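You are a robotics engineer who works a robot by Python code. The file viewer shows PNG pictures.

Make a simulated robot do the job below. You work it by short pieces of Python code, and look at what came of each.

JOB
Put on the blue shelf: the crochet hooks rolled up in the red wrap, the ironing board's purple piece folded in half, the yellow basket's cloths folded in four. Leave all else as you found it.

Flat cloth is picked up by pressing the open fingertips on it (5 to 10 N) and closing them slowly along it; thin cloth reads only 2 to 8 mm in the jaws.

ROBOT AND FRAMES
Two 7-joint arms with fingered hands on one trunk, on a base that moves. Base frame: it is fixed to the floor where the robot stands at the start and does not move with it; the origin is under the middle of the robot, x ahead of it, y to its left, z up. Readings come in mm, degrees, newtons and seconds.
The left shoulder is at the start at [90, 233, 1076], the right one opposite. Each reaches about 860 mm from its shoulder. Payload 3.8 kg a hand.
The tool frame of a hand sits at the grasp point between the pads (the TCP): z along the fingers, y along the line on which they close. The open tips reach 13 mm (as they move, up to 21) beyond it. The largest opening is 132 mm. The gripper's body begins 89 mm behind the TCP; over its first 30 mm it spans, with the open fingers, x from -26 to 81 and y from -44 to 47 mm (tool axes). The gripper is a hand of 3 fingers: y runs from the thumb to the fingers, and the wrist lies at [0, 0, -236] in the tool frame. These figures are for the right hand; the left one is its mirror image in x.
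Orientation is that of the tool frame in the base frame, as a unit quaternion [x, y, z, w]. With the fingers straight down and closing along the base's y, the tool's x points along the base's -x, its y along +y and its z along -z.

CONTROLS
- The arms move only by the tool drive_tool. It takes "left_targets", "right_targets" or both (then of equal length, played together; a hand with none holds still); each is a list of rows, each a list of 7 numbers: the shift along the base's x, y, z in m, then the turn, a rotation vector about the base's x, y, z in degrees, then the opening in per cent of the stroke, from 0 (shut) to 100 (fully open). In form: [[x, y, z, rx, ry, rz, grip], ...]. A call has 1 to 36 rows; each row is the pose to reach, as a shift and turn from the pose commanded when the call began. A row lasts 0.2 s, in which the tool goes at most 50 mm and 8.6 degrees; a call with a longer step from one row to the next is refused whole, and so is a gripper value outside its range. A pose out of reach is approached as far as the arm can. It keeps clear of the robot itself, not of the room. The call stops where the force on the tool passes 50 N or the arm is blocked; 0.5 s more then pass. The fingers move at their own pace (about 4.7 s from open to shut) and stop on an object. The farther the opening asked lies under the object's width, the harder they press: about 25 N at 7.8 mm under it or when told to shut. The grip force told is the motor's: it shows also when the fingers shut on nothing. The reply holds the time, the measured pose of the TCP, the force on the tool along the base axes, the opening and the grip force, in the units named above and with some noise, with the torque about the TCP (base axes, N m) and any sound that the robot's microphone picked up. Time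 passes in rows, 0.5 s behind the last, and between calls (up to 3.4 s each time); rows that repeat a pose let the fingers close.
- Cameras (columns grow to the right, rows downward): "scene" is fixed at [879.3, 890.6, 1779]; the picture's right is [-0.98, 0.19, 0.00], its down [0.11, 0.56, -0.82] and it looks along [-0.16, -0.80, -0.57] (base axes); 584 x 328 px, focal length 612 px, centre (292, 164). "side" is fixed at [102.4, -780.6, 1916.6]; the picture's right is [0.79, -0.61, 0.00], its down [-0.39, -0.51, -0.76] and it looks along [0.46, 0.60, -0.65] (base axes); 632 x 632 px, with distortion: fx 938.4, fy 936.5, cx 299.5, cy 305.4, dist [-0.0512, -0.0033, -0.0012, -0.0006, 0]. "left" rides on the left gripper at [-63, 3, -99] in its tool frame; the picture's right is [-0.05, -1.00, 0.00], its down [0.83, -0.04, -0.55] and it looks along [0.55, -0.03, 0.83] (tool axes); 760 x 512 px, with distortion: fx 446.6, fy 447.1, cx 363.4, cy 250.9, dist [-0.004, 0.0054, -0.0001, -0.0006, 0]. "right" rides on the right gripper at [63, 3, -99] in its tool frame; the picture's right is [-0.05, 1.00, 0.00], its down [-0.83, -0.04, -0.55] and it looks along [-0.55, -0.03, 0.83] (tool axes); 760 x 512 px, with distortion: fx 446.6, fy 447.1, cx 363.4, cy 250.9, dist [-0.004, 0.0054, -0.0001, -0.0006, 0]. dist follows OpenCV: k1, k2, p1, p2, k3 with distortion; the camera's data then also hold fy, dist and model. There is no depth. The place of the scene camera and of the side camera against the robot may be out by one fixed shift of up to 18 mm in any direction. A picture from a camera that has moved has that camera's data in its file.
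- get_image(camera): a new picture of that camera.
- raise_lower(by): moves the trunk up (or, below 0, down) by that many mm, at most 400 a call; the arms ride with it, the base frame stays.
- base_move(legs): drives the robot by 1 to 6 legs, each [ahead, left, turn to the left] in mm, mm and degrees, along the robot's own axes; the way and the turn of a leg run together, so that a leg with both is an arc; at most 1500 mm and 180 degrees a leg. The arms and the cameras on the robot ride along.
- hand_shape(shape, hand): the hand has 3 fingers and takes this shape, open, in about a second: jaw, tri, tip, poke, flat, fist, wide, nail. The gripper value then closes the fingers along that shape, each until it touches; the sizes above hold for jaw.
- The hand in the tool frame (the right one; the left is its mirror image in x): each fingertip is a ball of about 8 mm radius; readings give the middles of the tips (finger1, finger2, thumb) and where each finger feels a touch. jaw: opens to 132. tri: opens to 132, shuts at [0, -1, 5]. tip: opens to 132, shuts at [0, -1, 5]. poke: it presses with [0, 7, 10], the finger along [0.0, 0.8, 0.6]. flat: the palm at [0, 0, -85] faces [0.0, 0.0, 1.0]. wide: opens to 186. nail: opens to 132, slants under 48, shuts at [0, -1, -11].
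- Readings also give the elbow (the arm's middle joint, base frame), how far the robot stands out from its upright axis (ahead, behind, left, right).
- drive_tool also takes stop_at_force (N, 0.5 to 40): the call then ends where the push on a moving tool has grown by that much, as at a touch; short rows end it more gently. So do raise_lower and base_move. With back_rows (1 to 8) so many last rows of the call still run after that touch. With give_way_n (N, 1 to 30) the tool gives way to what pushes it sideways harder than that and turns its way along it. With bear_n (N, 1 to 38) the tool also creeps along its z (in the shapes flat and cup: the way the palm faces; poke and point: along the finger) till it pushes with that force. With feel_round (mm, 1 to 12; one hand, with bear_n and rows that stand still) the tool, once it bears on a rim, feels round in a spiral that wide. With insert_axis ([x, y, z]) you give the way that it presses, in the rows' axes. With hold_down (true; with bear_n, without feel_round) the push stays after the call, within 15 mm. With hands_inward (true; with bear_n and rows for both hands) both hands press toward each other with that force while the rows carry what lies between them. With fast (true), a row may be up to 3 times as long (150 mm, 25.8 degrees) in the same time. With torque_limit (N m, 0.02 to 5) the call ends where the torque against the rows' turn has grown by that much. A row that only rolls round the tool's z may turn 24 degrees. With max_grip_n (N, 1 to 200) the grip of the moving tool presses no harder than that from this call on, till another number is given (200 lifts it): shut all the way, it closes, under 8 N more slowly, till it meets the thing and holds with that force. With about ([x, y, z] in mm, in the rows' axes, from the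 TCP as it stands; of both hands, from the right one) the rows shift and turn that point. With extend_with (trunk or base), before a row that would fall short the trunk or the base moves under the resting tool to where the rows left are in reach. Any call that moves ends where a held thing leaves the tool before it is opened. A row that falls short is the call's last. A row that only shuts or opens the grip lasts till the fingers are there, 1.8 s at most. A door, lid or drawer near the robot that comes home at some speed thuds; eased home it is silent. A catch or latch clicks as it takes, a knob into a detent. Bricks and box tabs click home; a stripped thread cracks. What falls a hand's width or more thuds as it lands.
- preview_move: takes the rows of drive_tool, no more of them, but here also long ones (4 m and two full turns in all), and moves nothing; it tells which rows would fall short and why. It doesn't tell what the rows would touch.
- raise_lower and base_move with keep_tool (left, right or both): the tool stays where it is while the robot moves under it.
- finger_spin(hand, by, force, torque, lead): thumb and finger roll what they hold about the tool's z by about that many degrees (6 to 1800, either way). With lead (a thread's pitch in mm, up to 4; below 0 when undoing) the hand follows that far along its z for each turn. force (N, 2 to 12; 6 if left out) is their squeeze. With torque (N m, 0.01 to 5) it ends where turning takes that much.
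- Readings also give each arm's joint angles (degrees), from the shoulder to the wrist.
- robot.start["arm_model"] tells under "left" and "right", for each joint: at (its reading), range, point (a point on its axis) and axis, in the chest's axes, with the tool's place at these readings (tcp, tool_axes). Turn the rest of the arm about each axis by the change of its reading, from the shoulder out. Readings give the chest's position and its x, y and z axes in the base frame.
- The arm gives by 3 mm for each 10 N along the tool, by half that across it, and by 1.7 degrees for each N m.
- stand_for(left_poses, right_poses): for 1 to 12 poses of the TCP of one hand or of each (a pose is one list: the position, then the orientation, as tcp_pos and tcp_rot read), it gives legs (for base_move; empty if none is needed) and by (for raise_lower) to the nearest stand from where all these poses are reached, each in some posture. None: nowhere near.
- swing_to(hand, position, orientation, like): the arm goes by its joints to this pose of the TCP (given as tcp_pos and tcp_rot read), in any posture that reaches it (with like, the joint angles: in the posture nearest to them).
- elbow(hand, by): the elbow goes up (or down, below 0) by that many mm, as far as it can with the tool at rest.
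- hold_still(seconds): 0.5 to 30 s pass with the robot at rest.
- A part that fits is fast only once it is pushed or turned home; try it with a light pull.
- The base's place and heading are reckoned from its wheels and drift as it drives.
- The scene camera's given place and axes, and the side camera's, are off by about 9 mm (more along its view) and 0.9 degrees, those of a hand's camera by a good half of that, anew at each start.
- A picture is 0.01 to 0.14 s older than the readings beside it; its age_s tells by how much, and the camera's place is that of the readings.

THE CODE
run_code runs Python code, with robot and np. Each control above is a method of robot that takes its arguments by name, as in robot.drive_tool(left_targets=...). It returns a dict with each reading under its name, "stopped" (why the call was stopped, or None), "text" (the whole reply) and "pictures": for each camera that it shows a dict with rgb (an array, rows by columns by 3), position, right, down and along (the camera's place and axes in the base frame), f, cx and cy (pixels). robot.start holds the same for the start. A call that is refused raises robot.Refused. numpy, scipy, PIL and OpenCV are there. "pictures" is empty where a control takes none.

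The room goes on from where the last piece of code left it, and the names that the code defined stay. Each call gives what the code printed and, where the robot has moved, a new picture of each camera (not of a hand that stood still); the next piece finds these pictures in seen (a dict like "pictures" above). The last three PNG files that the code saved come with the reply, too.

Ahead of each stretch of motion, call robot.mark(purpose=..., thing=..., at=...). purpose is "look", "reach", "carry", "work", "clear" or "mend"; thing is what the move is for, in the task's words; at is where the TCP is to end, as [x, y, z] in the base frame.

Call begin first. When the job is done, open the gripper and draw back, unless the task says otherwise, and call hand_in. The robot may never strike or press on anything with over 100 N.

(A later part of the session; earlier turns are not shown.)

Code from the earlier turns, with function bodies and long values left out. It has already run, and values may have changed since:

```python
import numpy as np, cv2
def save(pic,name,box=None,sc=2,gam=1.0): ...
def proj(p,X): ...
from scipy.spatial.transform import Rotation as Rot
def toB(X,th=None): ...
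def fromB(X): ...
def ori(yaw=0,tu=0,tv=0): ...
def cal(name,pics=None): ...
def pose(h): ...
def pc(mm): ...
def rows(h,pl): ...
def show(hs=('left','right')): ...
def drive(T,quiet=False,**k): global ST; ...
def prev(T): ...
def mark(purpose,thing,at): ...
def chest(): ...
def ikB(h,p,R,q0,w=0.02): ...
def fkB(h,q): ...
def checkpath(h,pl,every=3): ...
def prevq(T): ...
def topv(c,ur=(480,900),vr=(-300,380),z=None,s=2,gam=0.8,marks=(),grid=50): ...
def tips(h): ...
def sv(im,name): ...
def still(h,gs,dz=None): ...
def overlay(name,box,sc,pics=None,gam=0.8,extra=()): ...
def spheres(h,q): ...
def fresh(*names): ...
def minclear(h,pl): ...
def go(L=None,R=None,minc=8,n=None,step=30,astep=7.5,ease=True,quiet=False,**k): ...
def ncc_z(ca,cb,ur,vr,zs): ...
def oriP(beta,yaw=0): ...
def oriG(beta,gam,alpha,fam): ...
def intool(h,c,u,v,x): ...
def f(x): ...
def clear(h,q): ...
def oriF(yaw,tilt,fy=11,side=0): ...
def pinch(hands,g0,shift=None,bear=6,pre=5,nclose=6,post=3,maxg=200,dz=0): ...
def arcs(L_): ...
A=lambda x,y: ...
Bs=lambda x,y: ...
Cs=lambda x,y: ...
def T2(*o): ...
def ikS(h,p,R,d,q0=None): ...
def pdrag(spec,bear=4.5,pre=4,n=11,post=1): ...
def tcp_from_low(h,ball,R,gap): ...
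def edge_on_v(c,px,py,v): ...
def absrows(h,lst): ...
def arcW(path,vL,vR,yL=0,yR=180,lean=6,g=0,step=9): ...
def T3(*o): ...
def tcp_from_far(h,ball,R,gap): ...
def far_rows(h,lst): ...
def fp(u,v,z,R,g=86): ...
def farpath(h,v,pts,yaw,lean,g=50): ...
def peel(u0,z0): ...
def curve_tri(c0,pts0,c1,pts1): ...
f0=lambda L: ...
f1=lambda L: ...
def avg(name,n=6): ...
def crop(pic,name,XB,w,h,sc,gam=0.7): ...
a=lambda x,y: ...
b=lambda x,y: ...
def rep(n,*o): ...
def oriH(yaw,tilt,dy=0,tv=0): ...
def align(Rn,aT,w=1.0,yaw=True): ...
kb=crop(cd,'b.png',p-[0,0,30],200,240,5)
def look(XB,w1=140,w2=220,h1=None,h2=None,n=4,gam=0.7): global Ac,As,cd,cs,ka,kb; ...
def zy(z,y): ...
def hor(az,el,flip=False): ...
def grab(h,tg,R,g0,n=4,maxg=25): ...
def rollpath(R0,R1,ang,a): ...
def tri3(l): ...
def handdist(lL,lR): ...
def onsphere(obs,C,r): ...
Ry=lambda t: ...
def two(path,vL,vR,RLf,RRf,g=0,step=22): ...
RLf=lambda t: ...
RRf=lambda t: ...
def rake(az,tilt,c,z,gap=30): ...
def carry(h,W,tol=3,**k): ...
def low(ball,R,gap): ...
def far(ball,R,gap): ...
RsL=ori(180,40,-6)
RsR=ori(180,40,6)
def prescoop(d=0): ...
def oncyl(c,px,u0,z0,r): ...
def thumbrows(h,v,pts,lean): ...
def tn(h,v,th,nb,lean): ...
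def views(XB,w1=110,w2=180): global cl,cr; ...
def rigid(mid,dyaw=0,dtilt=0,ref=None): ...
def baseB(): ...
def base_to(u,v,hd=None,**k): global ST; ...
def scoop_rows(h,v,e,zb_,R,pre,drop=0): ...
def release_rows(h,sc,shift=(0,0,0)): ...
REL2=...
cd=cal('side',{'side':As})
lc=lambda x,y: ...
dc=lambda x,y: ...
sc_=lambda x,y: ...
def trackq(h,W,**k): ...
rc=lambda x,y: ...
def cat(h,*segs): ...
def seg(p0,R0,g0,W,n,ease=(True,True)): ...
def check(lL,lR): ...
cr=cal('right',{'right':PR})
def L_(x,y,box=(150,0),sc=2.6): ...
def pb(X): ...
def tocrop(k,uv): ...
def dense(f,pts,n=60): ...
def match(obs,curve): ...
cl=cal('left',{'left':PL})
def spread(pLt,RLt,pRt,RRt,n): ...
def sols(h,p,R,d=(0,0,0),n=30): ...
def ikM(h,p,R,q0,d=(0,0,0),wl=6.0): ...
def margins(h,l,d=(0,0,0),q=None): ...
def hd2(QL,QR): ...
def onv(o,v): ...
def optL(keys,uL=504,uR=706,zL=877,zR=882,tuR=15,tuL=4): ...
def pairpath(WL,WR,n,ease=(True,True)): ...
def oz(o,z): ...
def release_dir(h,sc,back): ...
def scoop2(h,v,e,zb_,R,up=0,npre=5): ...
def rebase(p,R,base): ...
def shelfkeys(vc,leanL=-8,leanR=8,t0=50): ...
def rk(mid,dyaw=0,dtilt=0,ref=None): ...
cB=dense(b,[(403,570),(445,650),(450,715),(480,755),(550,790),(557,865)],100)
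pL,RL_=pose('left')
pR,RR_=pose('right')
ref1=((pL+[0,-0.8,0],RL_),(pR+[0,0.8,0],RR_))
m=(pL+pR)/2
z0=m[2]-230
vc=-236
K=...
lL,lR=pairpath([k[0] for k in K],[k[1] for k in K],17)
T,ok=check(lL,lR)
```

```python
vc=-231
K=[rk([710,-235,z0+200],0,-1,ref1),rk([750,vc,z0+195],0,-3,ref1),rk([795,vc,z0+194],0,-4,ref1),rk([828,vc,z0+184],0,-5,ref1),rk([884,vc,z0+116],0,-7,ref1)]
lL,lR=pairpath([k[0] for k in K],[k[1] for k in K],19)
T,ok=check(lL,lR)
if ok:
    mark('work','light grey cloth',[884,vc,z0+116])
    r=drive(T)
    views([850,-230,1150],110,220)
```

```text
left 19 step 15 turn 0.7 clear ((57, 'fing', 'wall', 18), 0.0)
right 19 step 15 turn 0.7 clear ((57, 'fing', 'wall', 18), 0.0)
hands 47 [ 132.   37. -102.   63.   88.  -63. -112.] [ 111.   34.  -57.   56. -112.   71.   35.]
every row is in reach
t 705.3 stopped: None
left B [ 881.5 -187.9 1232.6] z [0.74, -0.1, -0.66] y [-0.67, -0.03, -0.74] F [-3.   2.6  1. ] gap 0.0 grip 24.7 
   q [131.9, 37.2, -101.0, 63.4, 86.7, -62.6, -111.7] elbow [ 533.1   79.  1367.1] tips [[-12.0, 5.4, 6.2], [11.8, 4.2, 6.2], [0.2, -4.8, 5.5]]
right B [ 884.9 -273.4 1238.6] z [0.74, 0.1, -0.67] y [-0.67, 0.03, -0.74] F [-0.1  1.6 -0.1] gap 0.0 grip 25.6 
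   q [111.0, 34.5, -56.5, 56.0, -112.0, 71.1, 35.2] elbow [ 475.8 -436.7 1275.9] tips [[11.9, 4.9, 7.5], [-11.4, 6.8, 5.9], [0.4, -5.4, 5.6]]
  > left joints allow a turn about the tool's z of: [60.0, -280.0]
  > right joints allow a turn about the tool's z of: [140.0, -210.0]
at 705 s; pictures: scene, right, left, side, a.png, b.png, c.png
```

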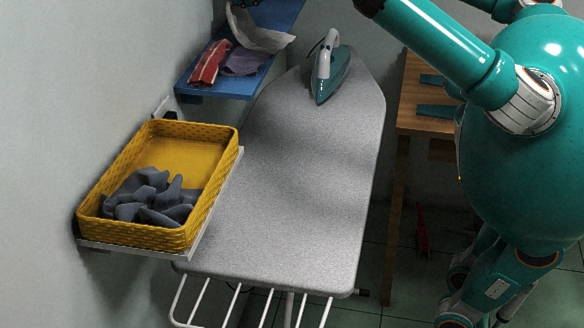

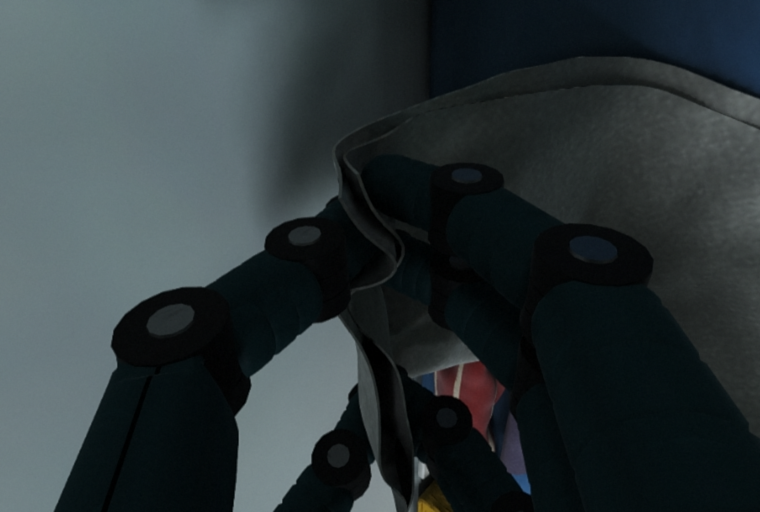

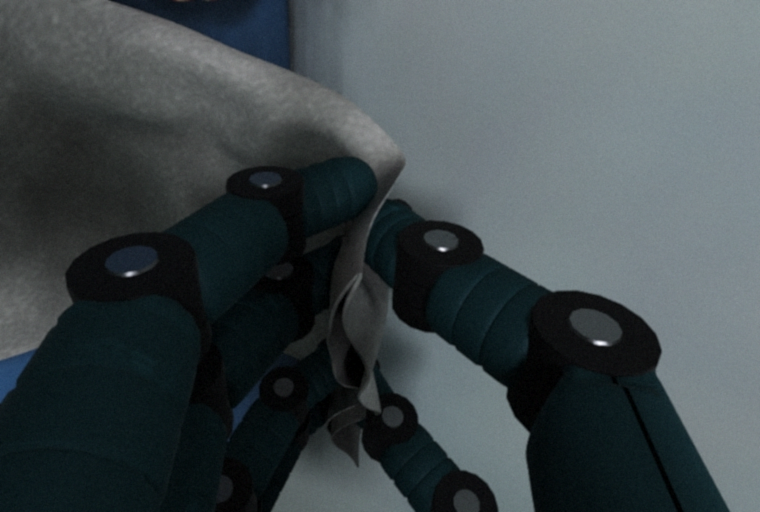

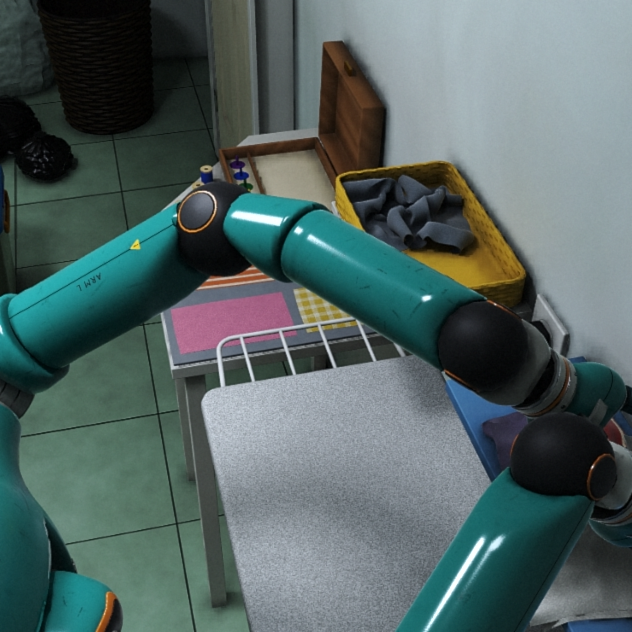

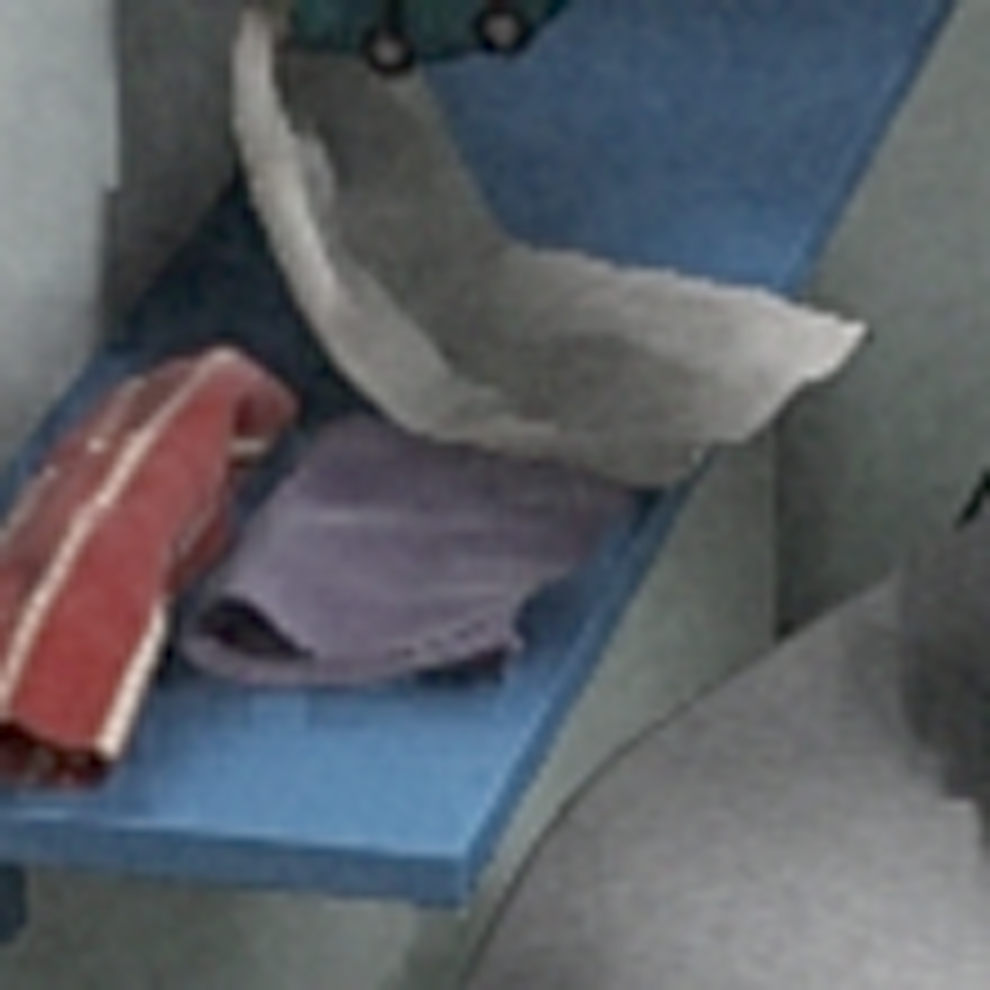

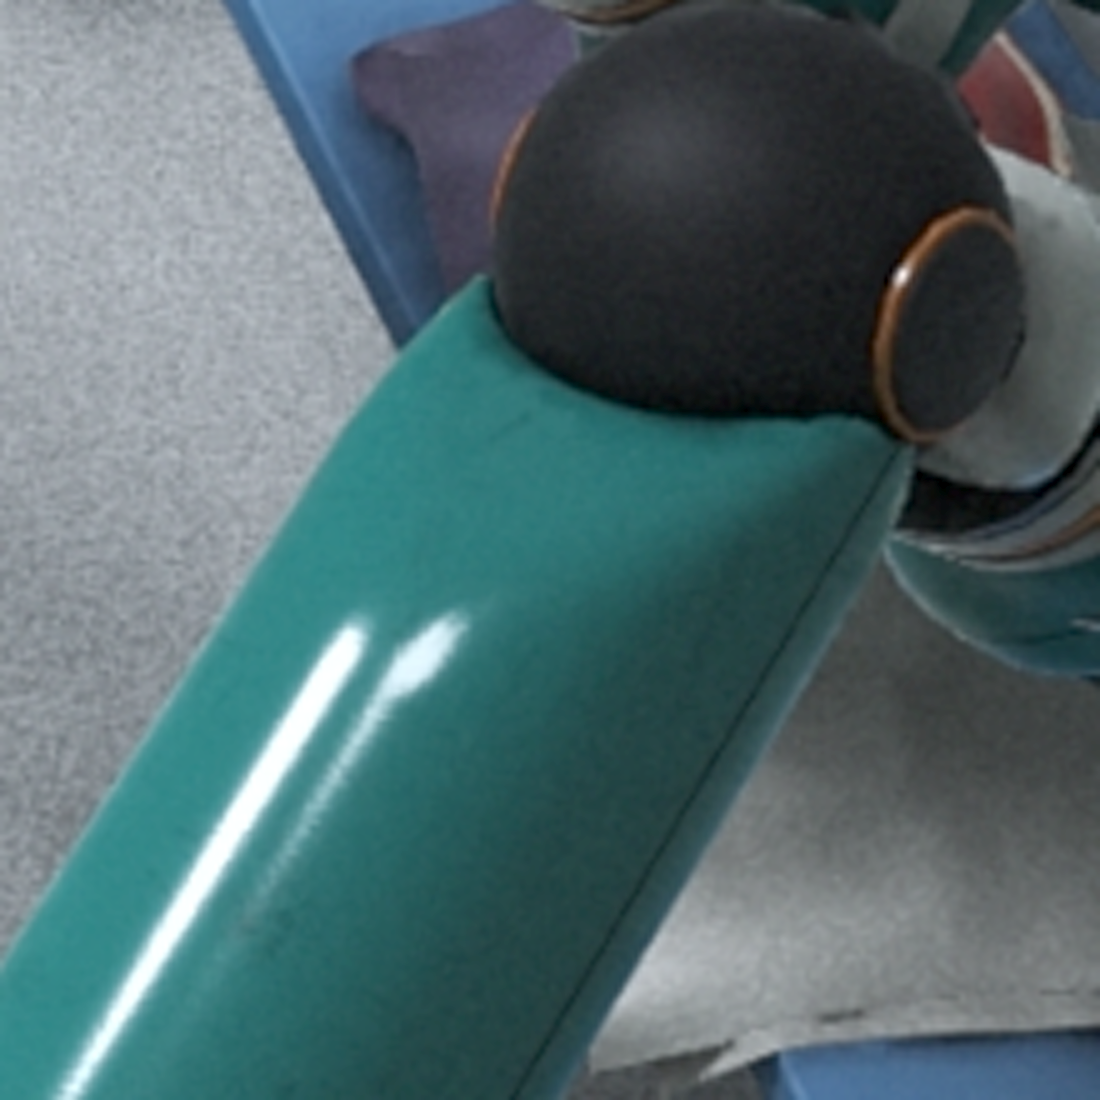

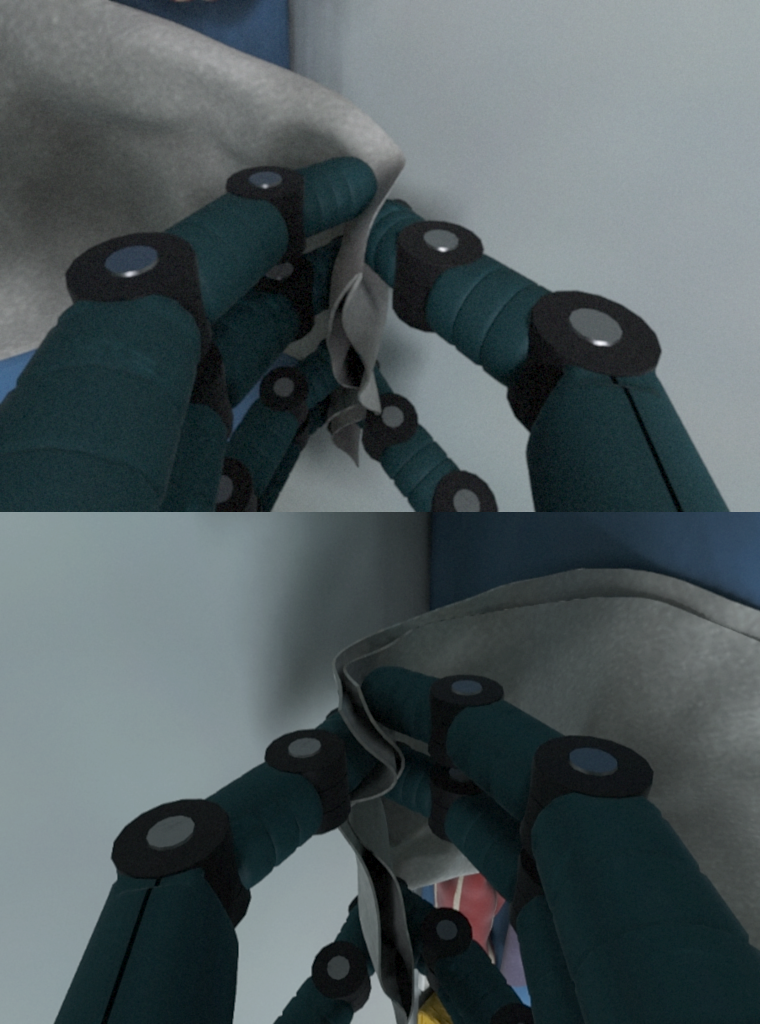

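```python
print('right corner',T3(a(865,328),b(592,1070)),'lower-layer corner',oz(b(700,1080),1120),'shelf edge',oz(b(778,1065),1118),oz(a(810,280),1118),oz(a(690,470),1118))
print('scene end',[oz(a(*p),1122).tolist() for p in((865,328),(830,372),(790,390),(745,440),(710,447),(690,478),(650,487),(560,462),(420,435))])
print('side right edge',[oz(b(*p),1122).tolist() for p in((592,1070),(720,1045),(830,1018),(1000,993),(900,1040),(1090,1030))])
S=avg('scene',6);cs=cal('scene',{'scene':S});save(S,'a.png',box=(215,0,310,75),sc=11,gam=0.7)
```

```text
right corner (array([ 747.8, -258.9, 1119.4]), [2.3, 2.3]) lower-layer corner [ 763.8 -266.6 1120. ] shelf edge [ 780.3 -266.2 1118. ] [ 773.7 -294.  1118. ] [ 778.4 -162.4 1118. ]
scene end [[749.2, -255.2, 1122.0], [752.6, -223.9, 1122.0], [761.0, -209.9, 1122.0], [766.0, -175.7, 1122.0], [774.3, -169.4, 1122.0], [775.2, -149.3, 1122.0], [784.4, -141.7, 1122.0], [812.1, -151.9, 1122.0], [854.0, -160.8, 1122.0]]
side right edge [[744.2, -260.7, 1122.0], [769.7, -261.7, 1122.0], [792.3, -261.5, 1122.0], [826.1, -264.6, 1122.0], [803.1, -269.0, 1122.0], [839.0, -276.0, 1122.0]]
at 705 s; pictures: a.png
```

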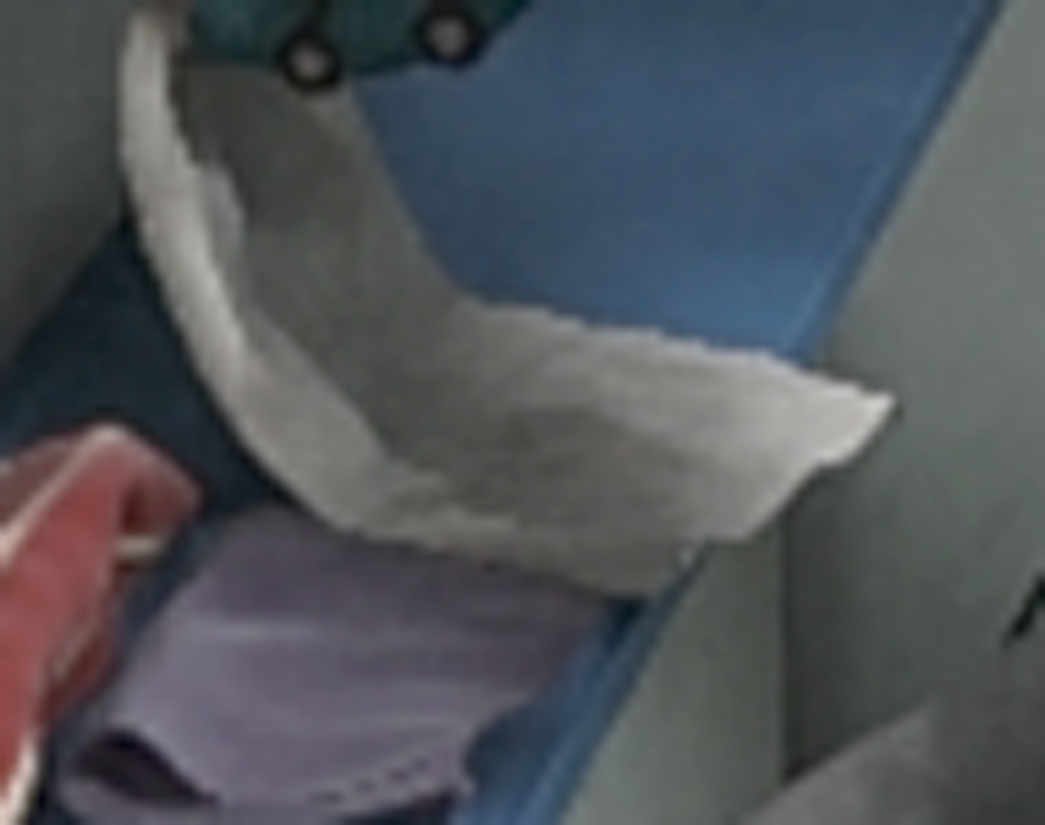

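```python
pL,RL_=pose('left');pR,RR_=pose('right')
WL=[(np.array([910,-189,1114+140.]),RL_,0)];WR=[(np.array([926,-273,1123+138.]),RR_,0)]
Qy=Rot.from_rotvec([0,0,np.radians(5)]);WL=[(w[0],Qy*w[1],0) for w in WL];WR=[(w[0],Qy*w[1],0) for w in WR]
print(np.linalg.norm(WL[0][0]-WR[0][0]),np.linalg.norm(pL-pR))
lL,lR=pairpath(WL,WR,7)
T,ok=check(lL,lR)
if ok:
    mark('work','light grey cloth',[918,-231,1257])
    r=drive(T)
    views([850,-230,1150],110,220)
```

```text
85.7962703152066 85.70647583467662
left 7 step 6 turn 0.9 clear ((30, 'fing', 'wall', 6), 0.0)
right 7 step 8 turn 0.9 clear ((17, 'fing', 'wall', 6), 0.1)
hands 46 [ 131.   29. -100.   45.   90.  -66. -119.] [ 121.   19.  -52.   14. -104.   65.    5.]
every row is in reach
t 707.5 stopped: None
left B [ 910.1 -188.8 1252.4] z [0.74, -0.03, -0.67] y [-0.67, -0.09, -0.74] F [-3.   2.4  0.6] gap 0.0 grip 24.9 
   q [130.6, 28.5, -99.3, 43.9, 89.3, -67.0, -119.3] elbow [ 533.2   32.1 1351. ] tips [[-12.0, 5.4, 6.2], [11.8, 4.2, 6.2], [0.2, -4.8, 5.5]]
right B [ 925.5 -272.8 1260.1] z [0.73, 0.16, -0.67] y [-0.68, -0.02, -0.74] F [-0.1  1.3 -0.1] gap 0.0 grip 25.2 
   q [120.5, 19.5, -52.6, 15.9, -104.4, 65.6, 7.0] elbow [ 478.1 -340.3 1305.9] tips [[11.9, 4.9, 7.5], [-11.4, 6.8, 5.9], [0.4, -5.4, 5.6]]
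  > left joints allow a turn about the tool's z of: [50.0, -290.0]
  > right joints allow a turn about the tool's z of: [170.0, -180.0]
at 707 s; pictures: scene, right, left, side, a.png, b.png, c.png
```

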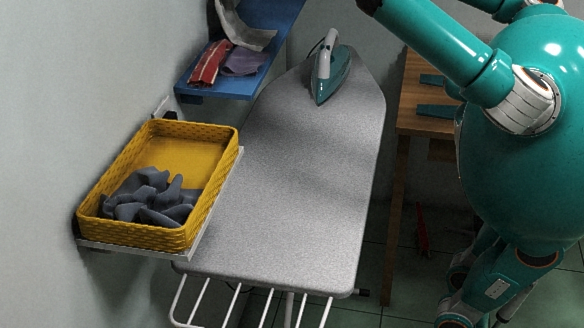

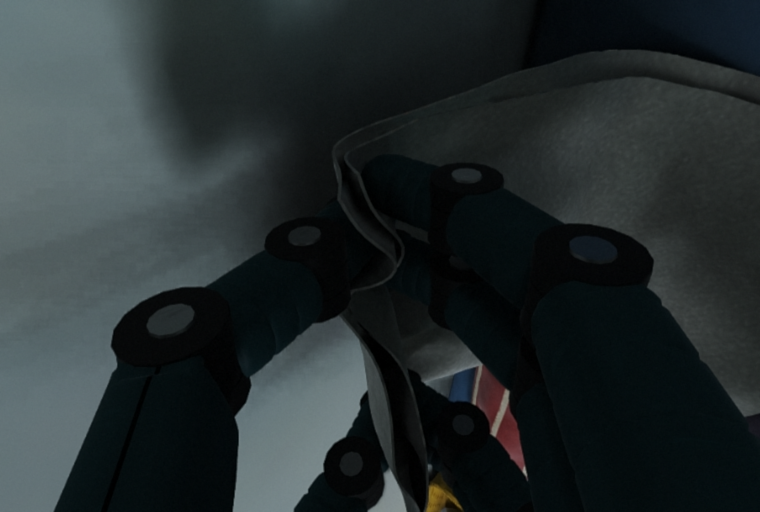

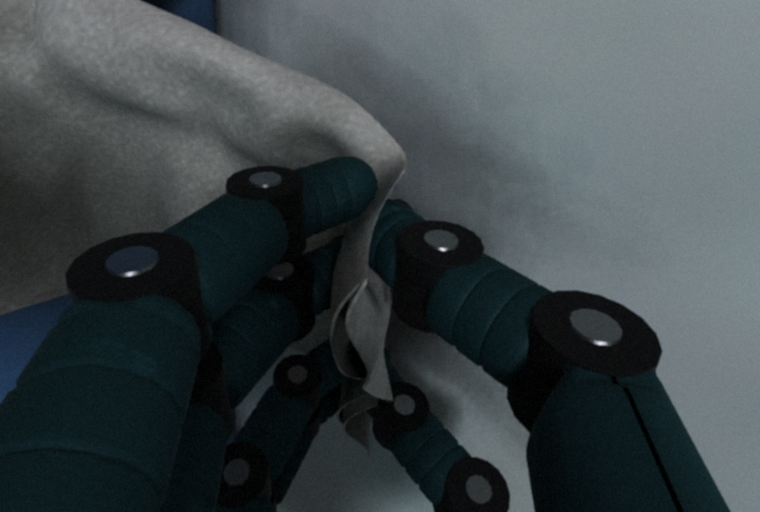

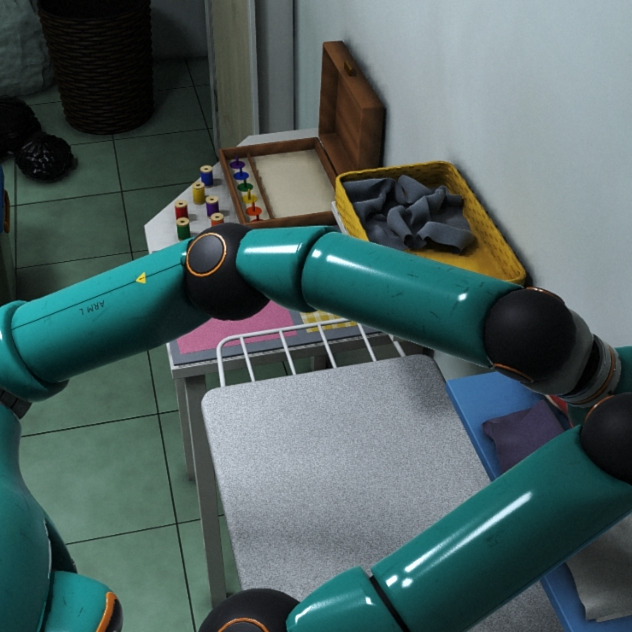

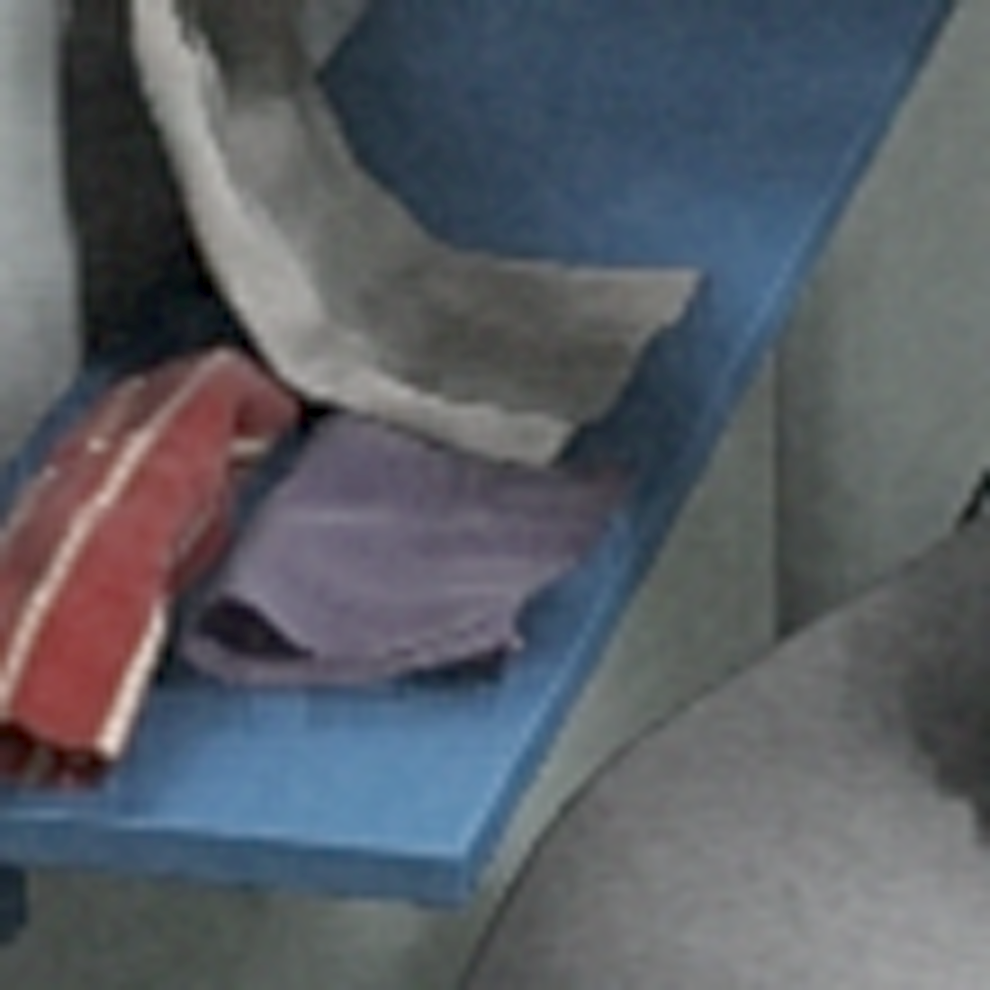

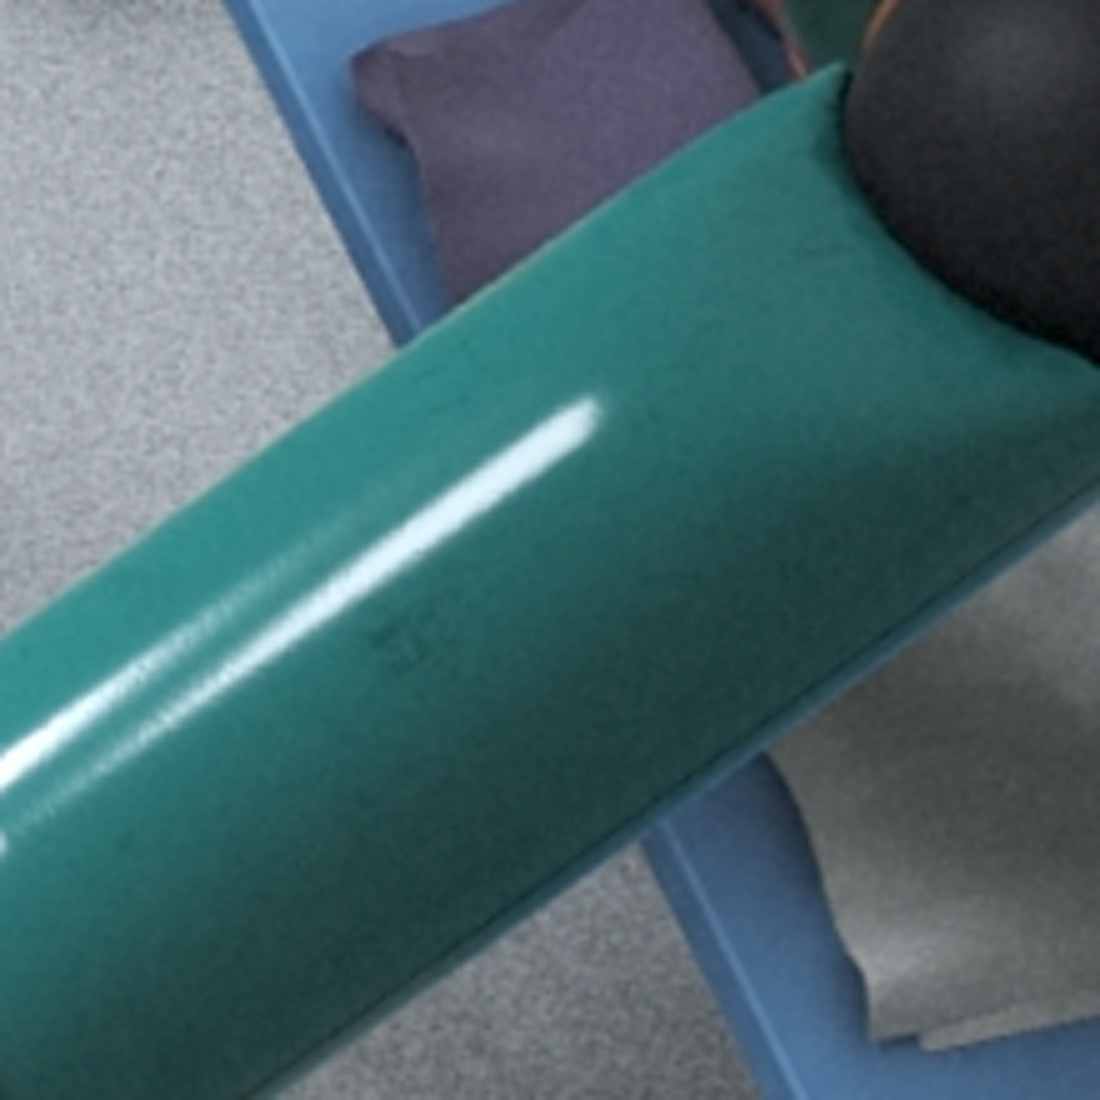

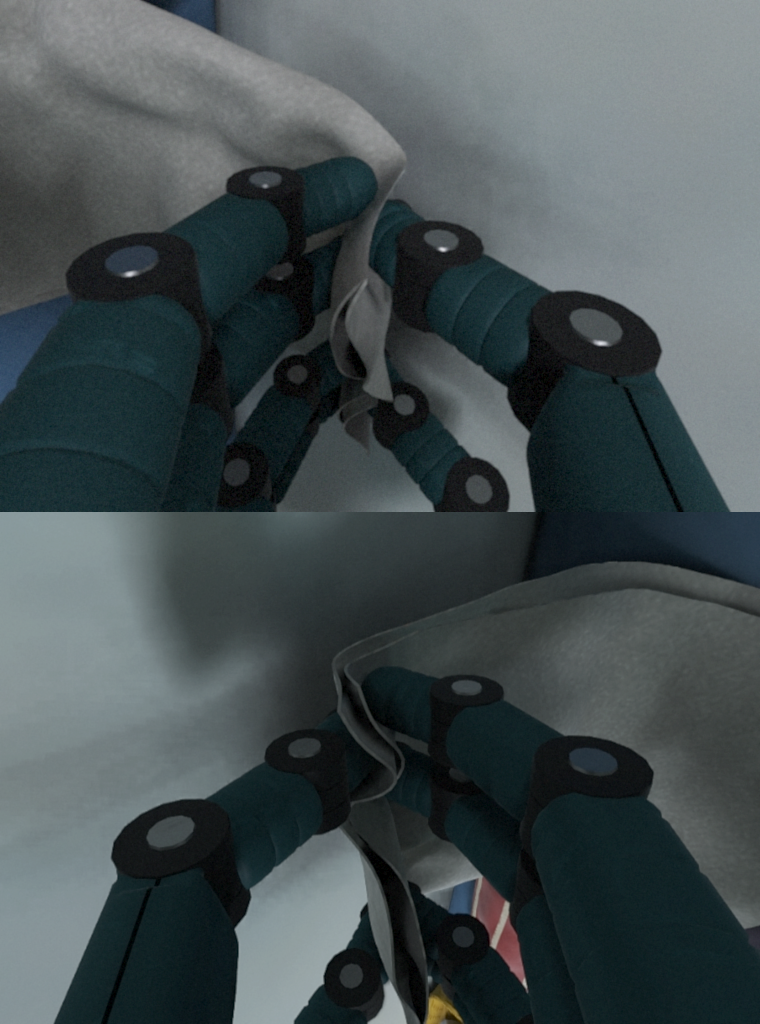

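```python
print('right corner',T3(a(703,272),b(870,1038)),'lower-layer corner',oz(b(925,1048),1120))
print('scene end',[oz(a(*p),1123).tolist() for p in((703,272),(680,315),(640,355),(610,410),(575,430),(550,465),(470,450),(380,415))])
print('side',[oz(b(*p),1123).tolist() for p in((765,750),(805,820),(830,910),(865,980),(870,1038),(1000,1010),(1090,992),(1090,1015))])
print('purple',[oz(a(*p),1121).tolist() for p in((635,470),(560,465))])
```

```text
right corner (array([ 797.7, -269.5, 1127.6]), [2.3, 2.3]) lower-layer corner [ 807.9 -270.8 1120. ]
scene end [[802.9, -282.1, 1123.0], [802.3, -251.1, 1123.0], [806.9, -222.1, 1123.0], [806.3, -184.9, 1123.0], [812.6, -170.4, 1123.0], [813.7, -147.5, 1123.0], [837.5, -152.2, 1123.0], [867.7, -168.9, 1123.0]]
side [[805.9, -204.0, 1123.0], [806.5, -220.8, 1123.0], [802.2, -240.5, 1123.0], [801.9, -256.2, 1123.0], [797.3, -267.8, 1123.0], [823.9, -268.4, 1123.0], [842.4, -269.1, 1123.0], [840.0, -273.6, 1123.0]]
purple [[791.5, -153.2, 1121.0], [812.2, -152.2, 1121.0]]
at 707 s; pictures: none, as the robot has not moved
```

```python
def yawed(R,d): return Rot.from_rotvec([0,0,np.radians(d)])*R
def shelfpair(uL,uR,vc,H,tilt,sp=85.5,lean=8):
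    du=uL-uR;dv=np.sqrt(sp**2-du**2);yw=-np.degrees(np.arctan2(du,dv))*0.7
    return (np.array([uL,vc+dv/2,1114.+H]),yawed(ori(180,tilt,-lean),yw),0),(np.array([uR,vc-dv/2,1122.5+H]),yawed(ori(180,tilt,lean),yw),0)
print((ori(180,40,-8)*RsL.inv()).magnitude()*57.3,(ori(180,40,8)*RsR.inv()).magnitude()*57.3)
K=[shelfpair(904,906,-229,112,46),shelfpair(884,878,-227,82,44),shelfpair(862,850,-225,49,41),shelfpair(845,829,-224,26,40)]
lL,lR=pairpath([k[0] for k in K],[k[1] for k in K],13)
T,ok=check(lL,lR)
if ok:
    mark('work','light grey cloth',[837,-224,1144])
    r=drive(T)
    views([850,-230,1130],110,220)
```

```text
1.9597944877147486 1.9597944877147455
left 13 step 12 turn 2.0 clear ((7, 'fing', 'blue', 12), 0.0)
right 13 step 13 turn 1.6 clear ((7, 'fing', 'blue', 12), 0.0)
hands 46 [ 125.   45. -100.   79.   87.  -57. -110.] [ 103.   39.  -59.   77. -115.   78.   56.]
every row is in reach
t 710.7 stopped: None
left B [ 844.5 -181.6 1140.7] z [0.62, -0.21, -0.76] y [-0.77, 0.05, -0.64] F [-2.6  2.5  0.8] gap 0.0 grip 24.7 
   q [126.4, 44.6, -101.1, 79.1, 87.9, -55.8, -110.1] elbow [ 546.6  125.2 1346. ] tips [[-12.0, 5.4, 6.2], [12.1, 2.1, 5.7], [0.2, -4.8, 5.5]]
right B [ 829.5 -266.1 1148.9] z [0.66, 0.05, -0.75] y [-0.75, 0.14, -0.64] F [ 0.   1.2 -0.3] gap 0.0 grip 24.6 
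   q [103.2, 39.6, -59.4, 76.7, -114.6, 77.3, 56.0] elbow [ 469.  -475.7 1238.9] tips [[11.9, 4.9, 7.5], [-11.4, 6.8, 5.9], [0.4, -5.4, 5.6]]
  > left joints allow a turn about the tool's z of: [60.0, -280.0]
  > right joints allow a turn about the tool's z of: [140.0, -230.0]
at 711 s; pictures: scene, right, left, side, a.png, b.png, c.png
```

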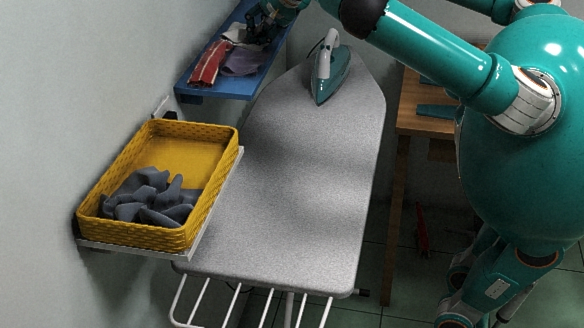

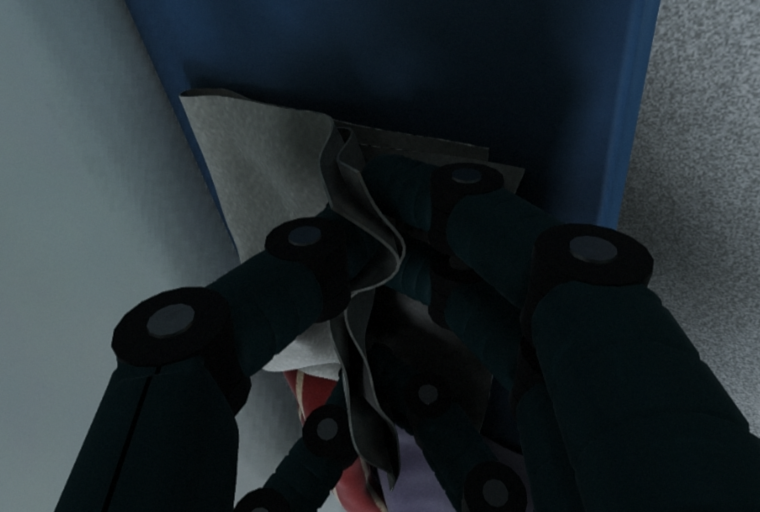

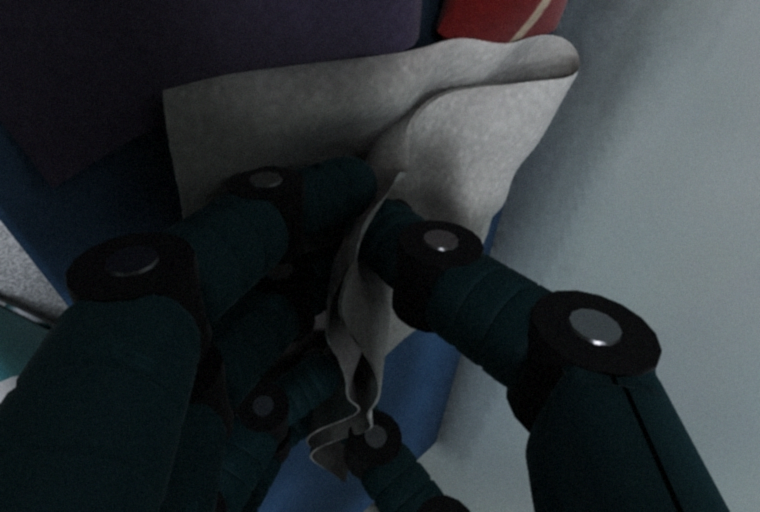

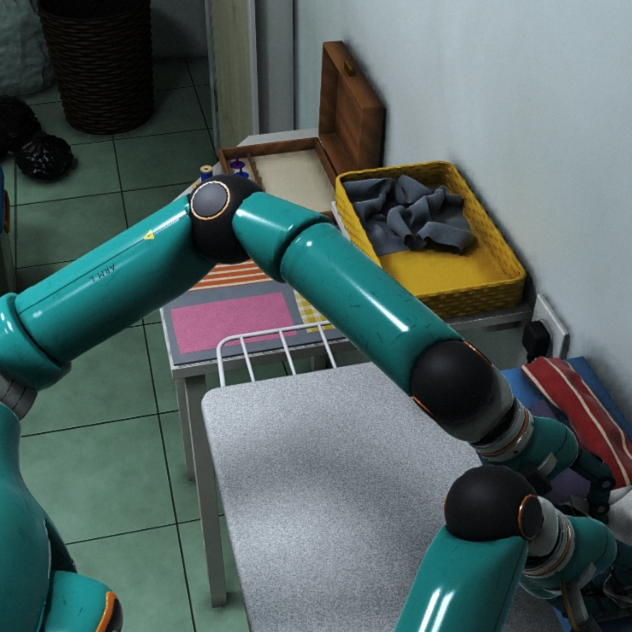

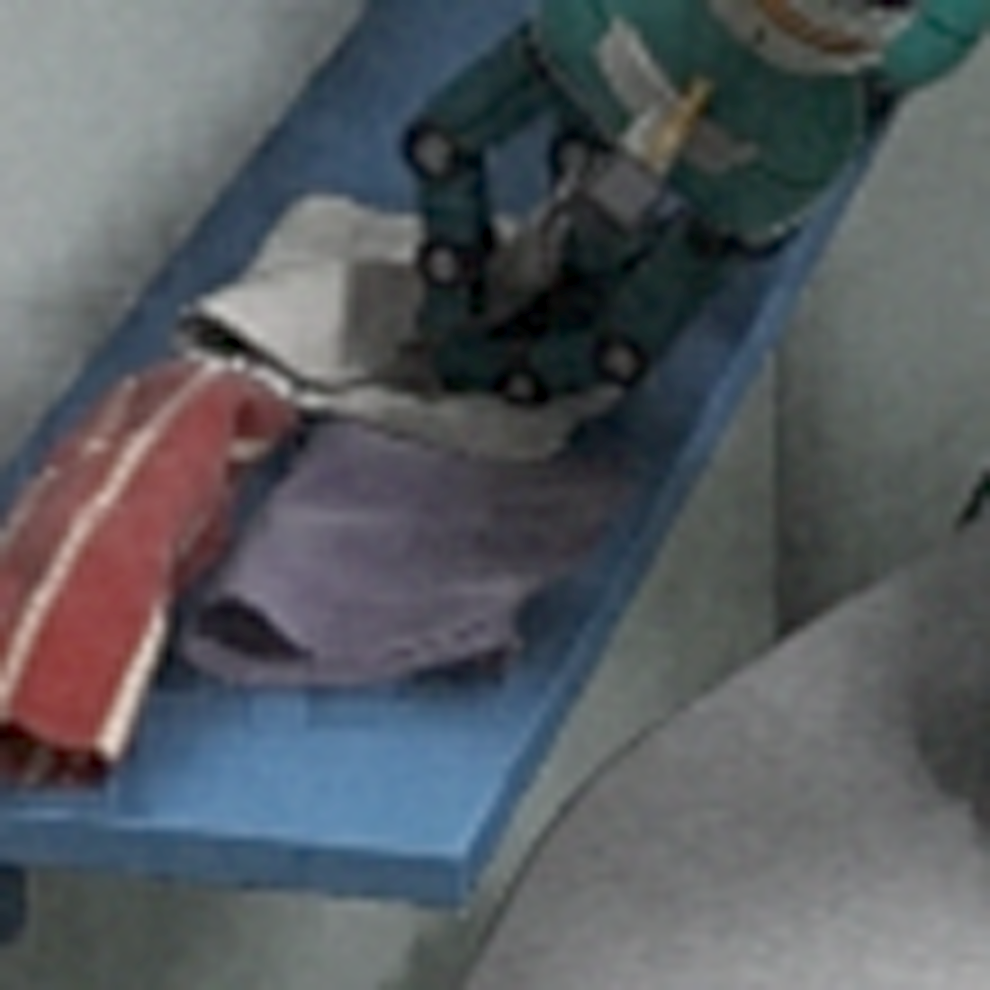

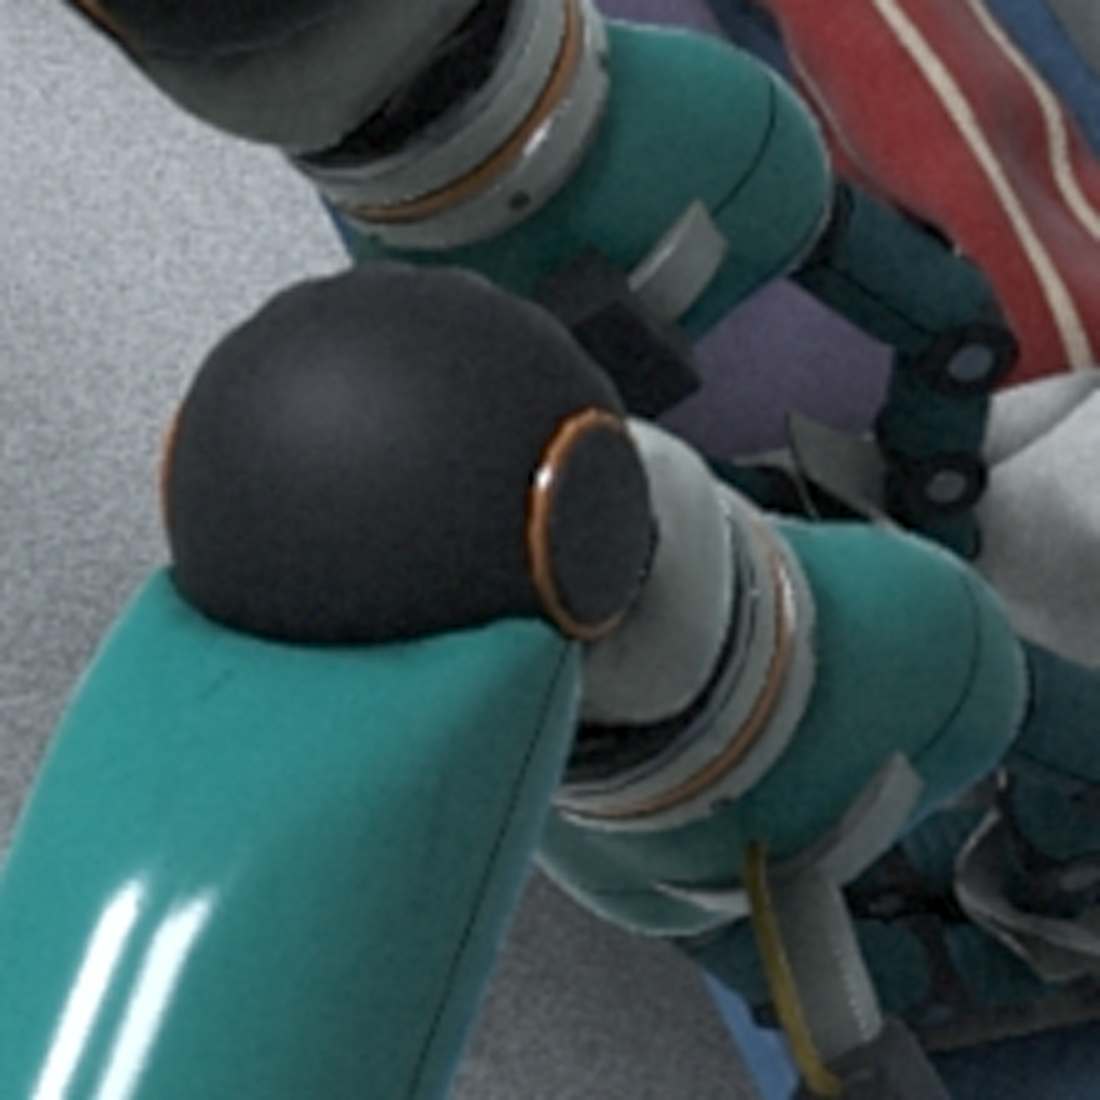

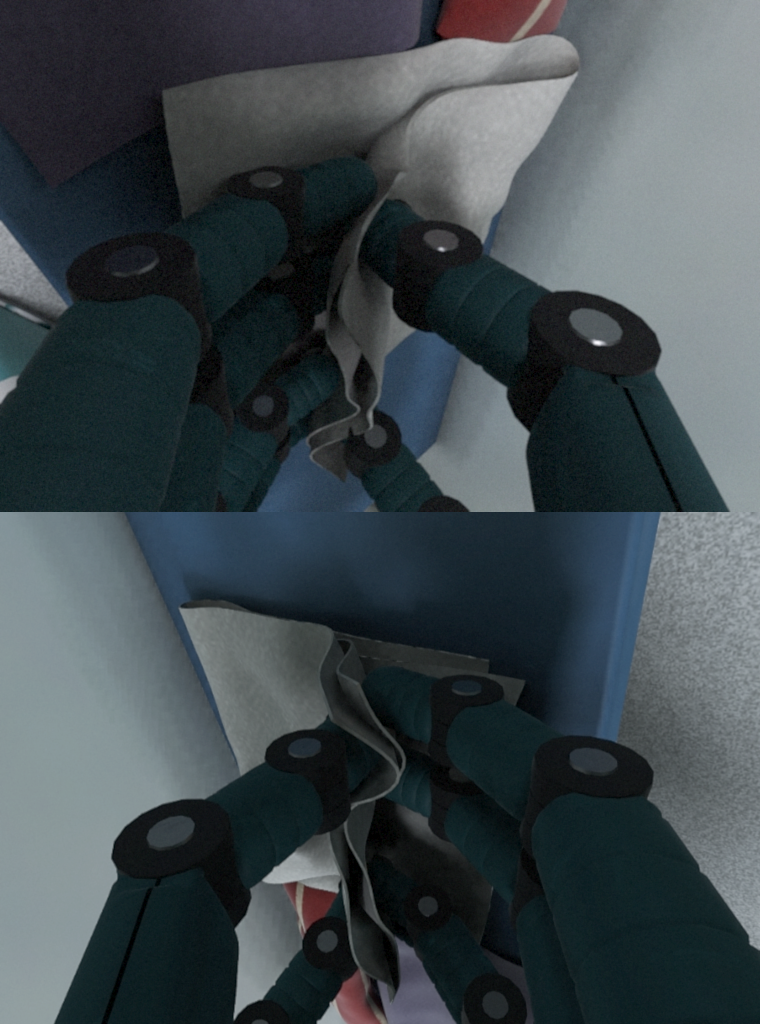

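```python
print('L lower',[oz((cl,*p),1119).tolist() for p in((163,90),(182,215),(300,62),(440,42))],'purple corner',oz((cl,55,183),1117),oz((cl,165,120),1117),'fold',oz((cl,578,60),1128),oz((cl,510,190),1126))
print('R lower',[oz((cr,*p),1126).tolist() for p in((524,168),(488,148),(340,122),(490,400),(482,435))],'fold',oz((cr,181,96),1130),oz((cr,235,255),1132),'edge',oz((cr,615,120),1123))
print('top left corner',T3((cl,403,172),b(790,412)))
print('top left edge',[oz((cl,*p),z).tolist() for p,z in(((410,118),1132),((440,92),1128),((530,80),1132))])
print('top right edge',[oz((cr,*p),z).tolist() for p,z in(((330,118),1134),((280,107),1130))])
print('top right corner',T3((cl,346,480),b(1045,978)))
print(toB(cl['position']),toB(cr['position']))
```

```text
L lower [[813.2, -139.9, 1119.0], [808.0, -168.3, 1119.0], [843.8, -143.1, 1119.0], [890.1, -150.3, 1119.0]] purple corner [ 789.4 -151.1 1117. ] [ 812.1 -146.6 1117. ] fold [ 957.7 -171.  1128. ] [ 939.2 -223.5 1126. ]
R lower [[798.2, -278.1, 1126.0], [807.1, -281.8, 1126.0], [855.0, -283.6, 1126.0], [809.5, -178.5, 1126.0], [814.0, -150.0, 1126.0]] fold [ 938.  -288.1 1130. ] [ 951.2 -203.4 1132. ] edge [ 781.4 -289.9 1123. ]
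top left corner (array([ 834.2, -148.5, 1157.2]), [4.3, 4.3])
top left edge [[866.9, -159.8, 1132.0], [882.2, -159.1, 1128.0], [920.7, -166.0, 1132.0]]
top right edge [[850.0, -288.6, 1134.0], [876.2, -288.2, 1130.0]]
top right corner (array([ 819. , -281.5, 1157.4]), [1.3, 1.3])
[ 791.3 -100.6 1205.3] [ 759.3 -330.7 1215. ]
at 711 s; pictures: none, as the robot has not moved
```

```python
def rel_full(h,shift,back=(-1,0,0),npre=2):
    p0,R=pose(h);shift=np.array(shift,float);ball=p0+shift+R.apply([0,8.5,4.5]);back=np.array(back,float)
    out=[(p0+shift*(i+1)/npre,R,0) for i in range(npre)]
    return out+[(ball-back*du+[0,0,dz]-R.apply([0,g/2+8.5,4.5]),R,pc(c)) for du,dz,g,c in REL2[1:]]
rL=rel_full('left',[-3,6,0]);rR=rel_full('right',[-4,6,0])
print(rL[-1][0],rR[-1][0])
sL=rL+seg(*rL[-1],[([730,-150,1250],ori(180,38,-12),pc(50)),([665,-95,1275],ori(172,36,-12),pc(50))],9,ease=(False,True))
sR=rR+seg(*rR[-1],[([715,-290,1250],ori(180,40,10),pc(50)),([620,-320,1255],ori(172,42,12),pc(50))],9,ease=(False,True))
T,ok=check(sL,sR)
if ok:
    mark('clear','light grey cloth',[665,-95,1275])
    r=drive(T)
    views([860,-200,1125],110,240)
```

```text
[ 806.6 -176.9 1210.7] [ 790.3 -263.7 1219. ]
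left 22 step 22 turn 2.0 clear ((8, 'fing', 'blue', 0), 0.0)
right 22 step 23 turn 2.1 clear ((8, 'fing', 'blue', 0), 0.0)
hands 47 [ 147.   67.  -94.  109.  102.  -76. -105.] [101.  70. -40. 117. -92.  88.  71.]
every row is in reach
t 716.2 stopped: None
left B [ 665.   -93.7 1275.1] z [0.58, -0.19, -0.79] y [-0.79, 0.08, -0.61] F [-2.4  2.3  0.9] gap 49.5 grip 0.0 
   q [146.8, 67.5, -93.5, 109.1, 102.1, -76.2, -104.9] elbow [ 456.1  239.5 1421.1] tips [[-12.1, 33.7, 5.3], [11.7, 32.7, 5.2], [0.6, -34.2, 4.5]]
right B [ 620.  -319.9 1255. ] z [0.67, 0.19, -0.72] y [-0.75, 0.21, -0.63] F [-0.3  0.9  0. ] gap 49.3 grip 0.0 
   q [101.0, 69.3, -39.1, 117.2, -92.1, 89.1, 71.5] elbow [ 357.9 -600.9 1277. ] tips [[12.0, 32.0, 5.6], [-11.9, 32.9, 4.4], [0.4, -34.0, 3.4]]
  > left joints allow a turn about the tool's z of: [60.0, -280.0]
  > right joints allow a turn about the tool's z of: [100.0, -240.0]
at 716 s; pictures: scene, right, left, side, a.png, b.png, c.png
```

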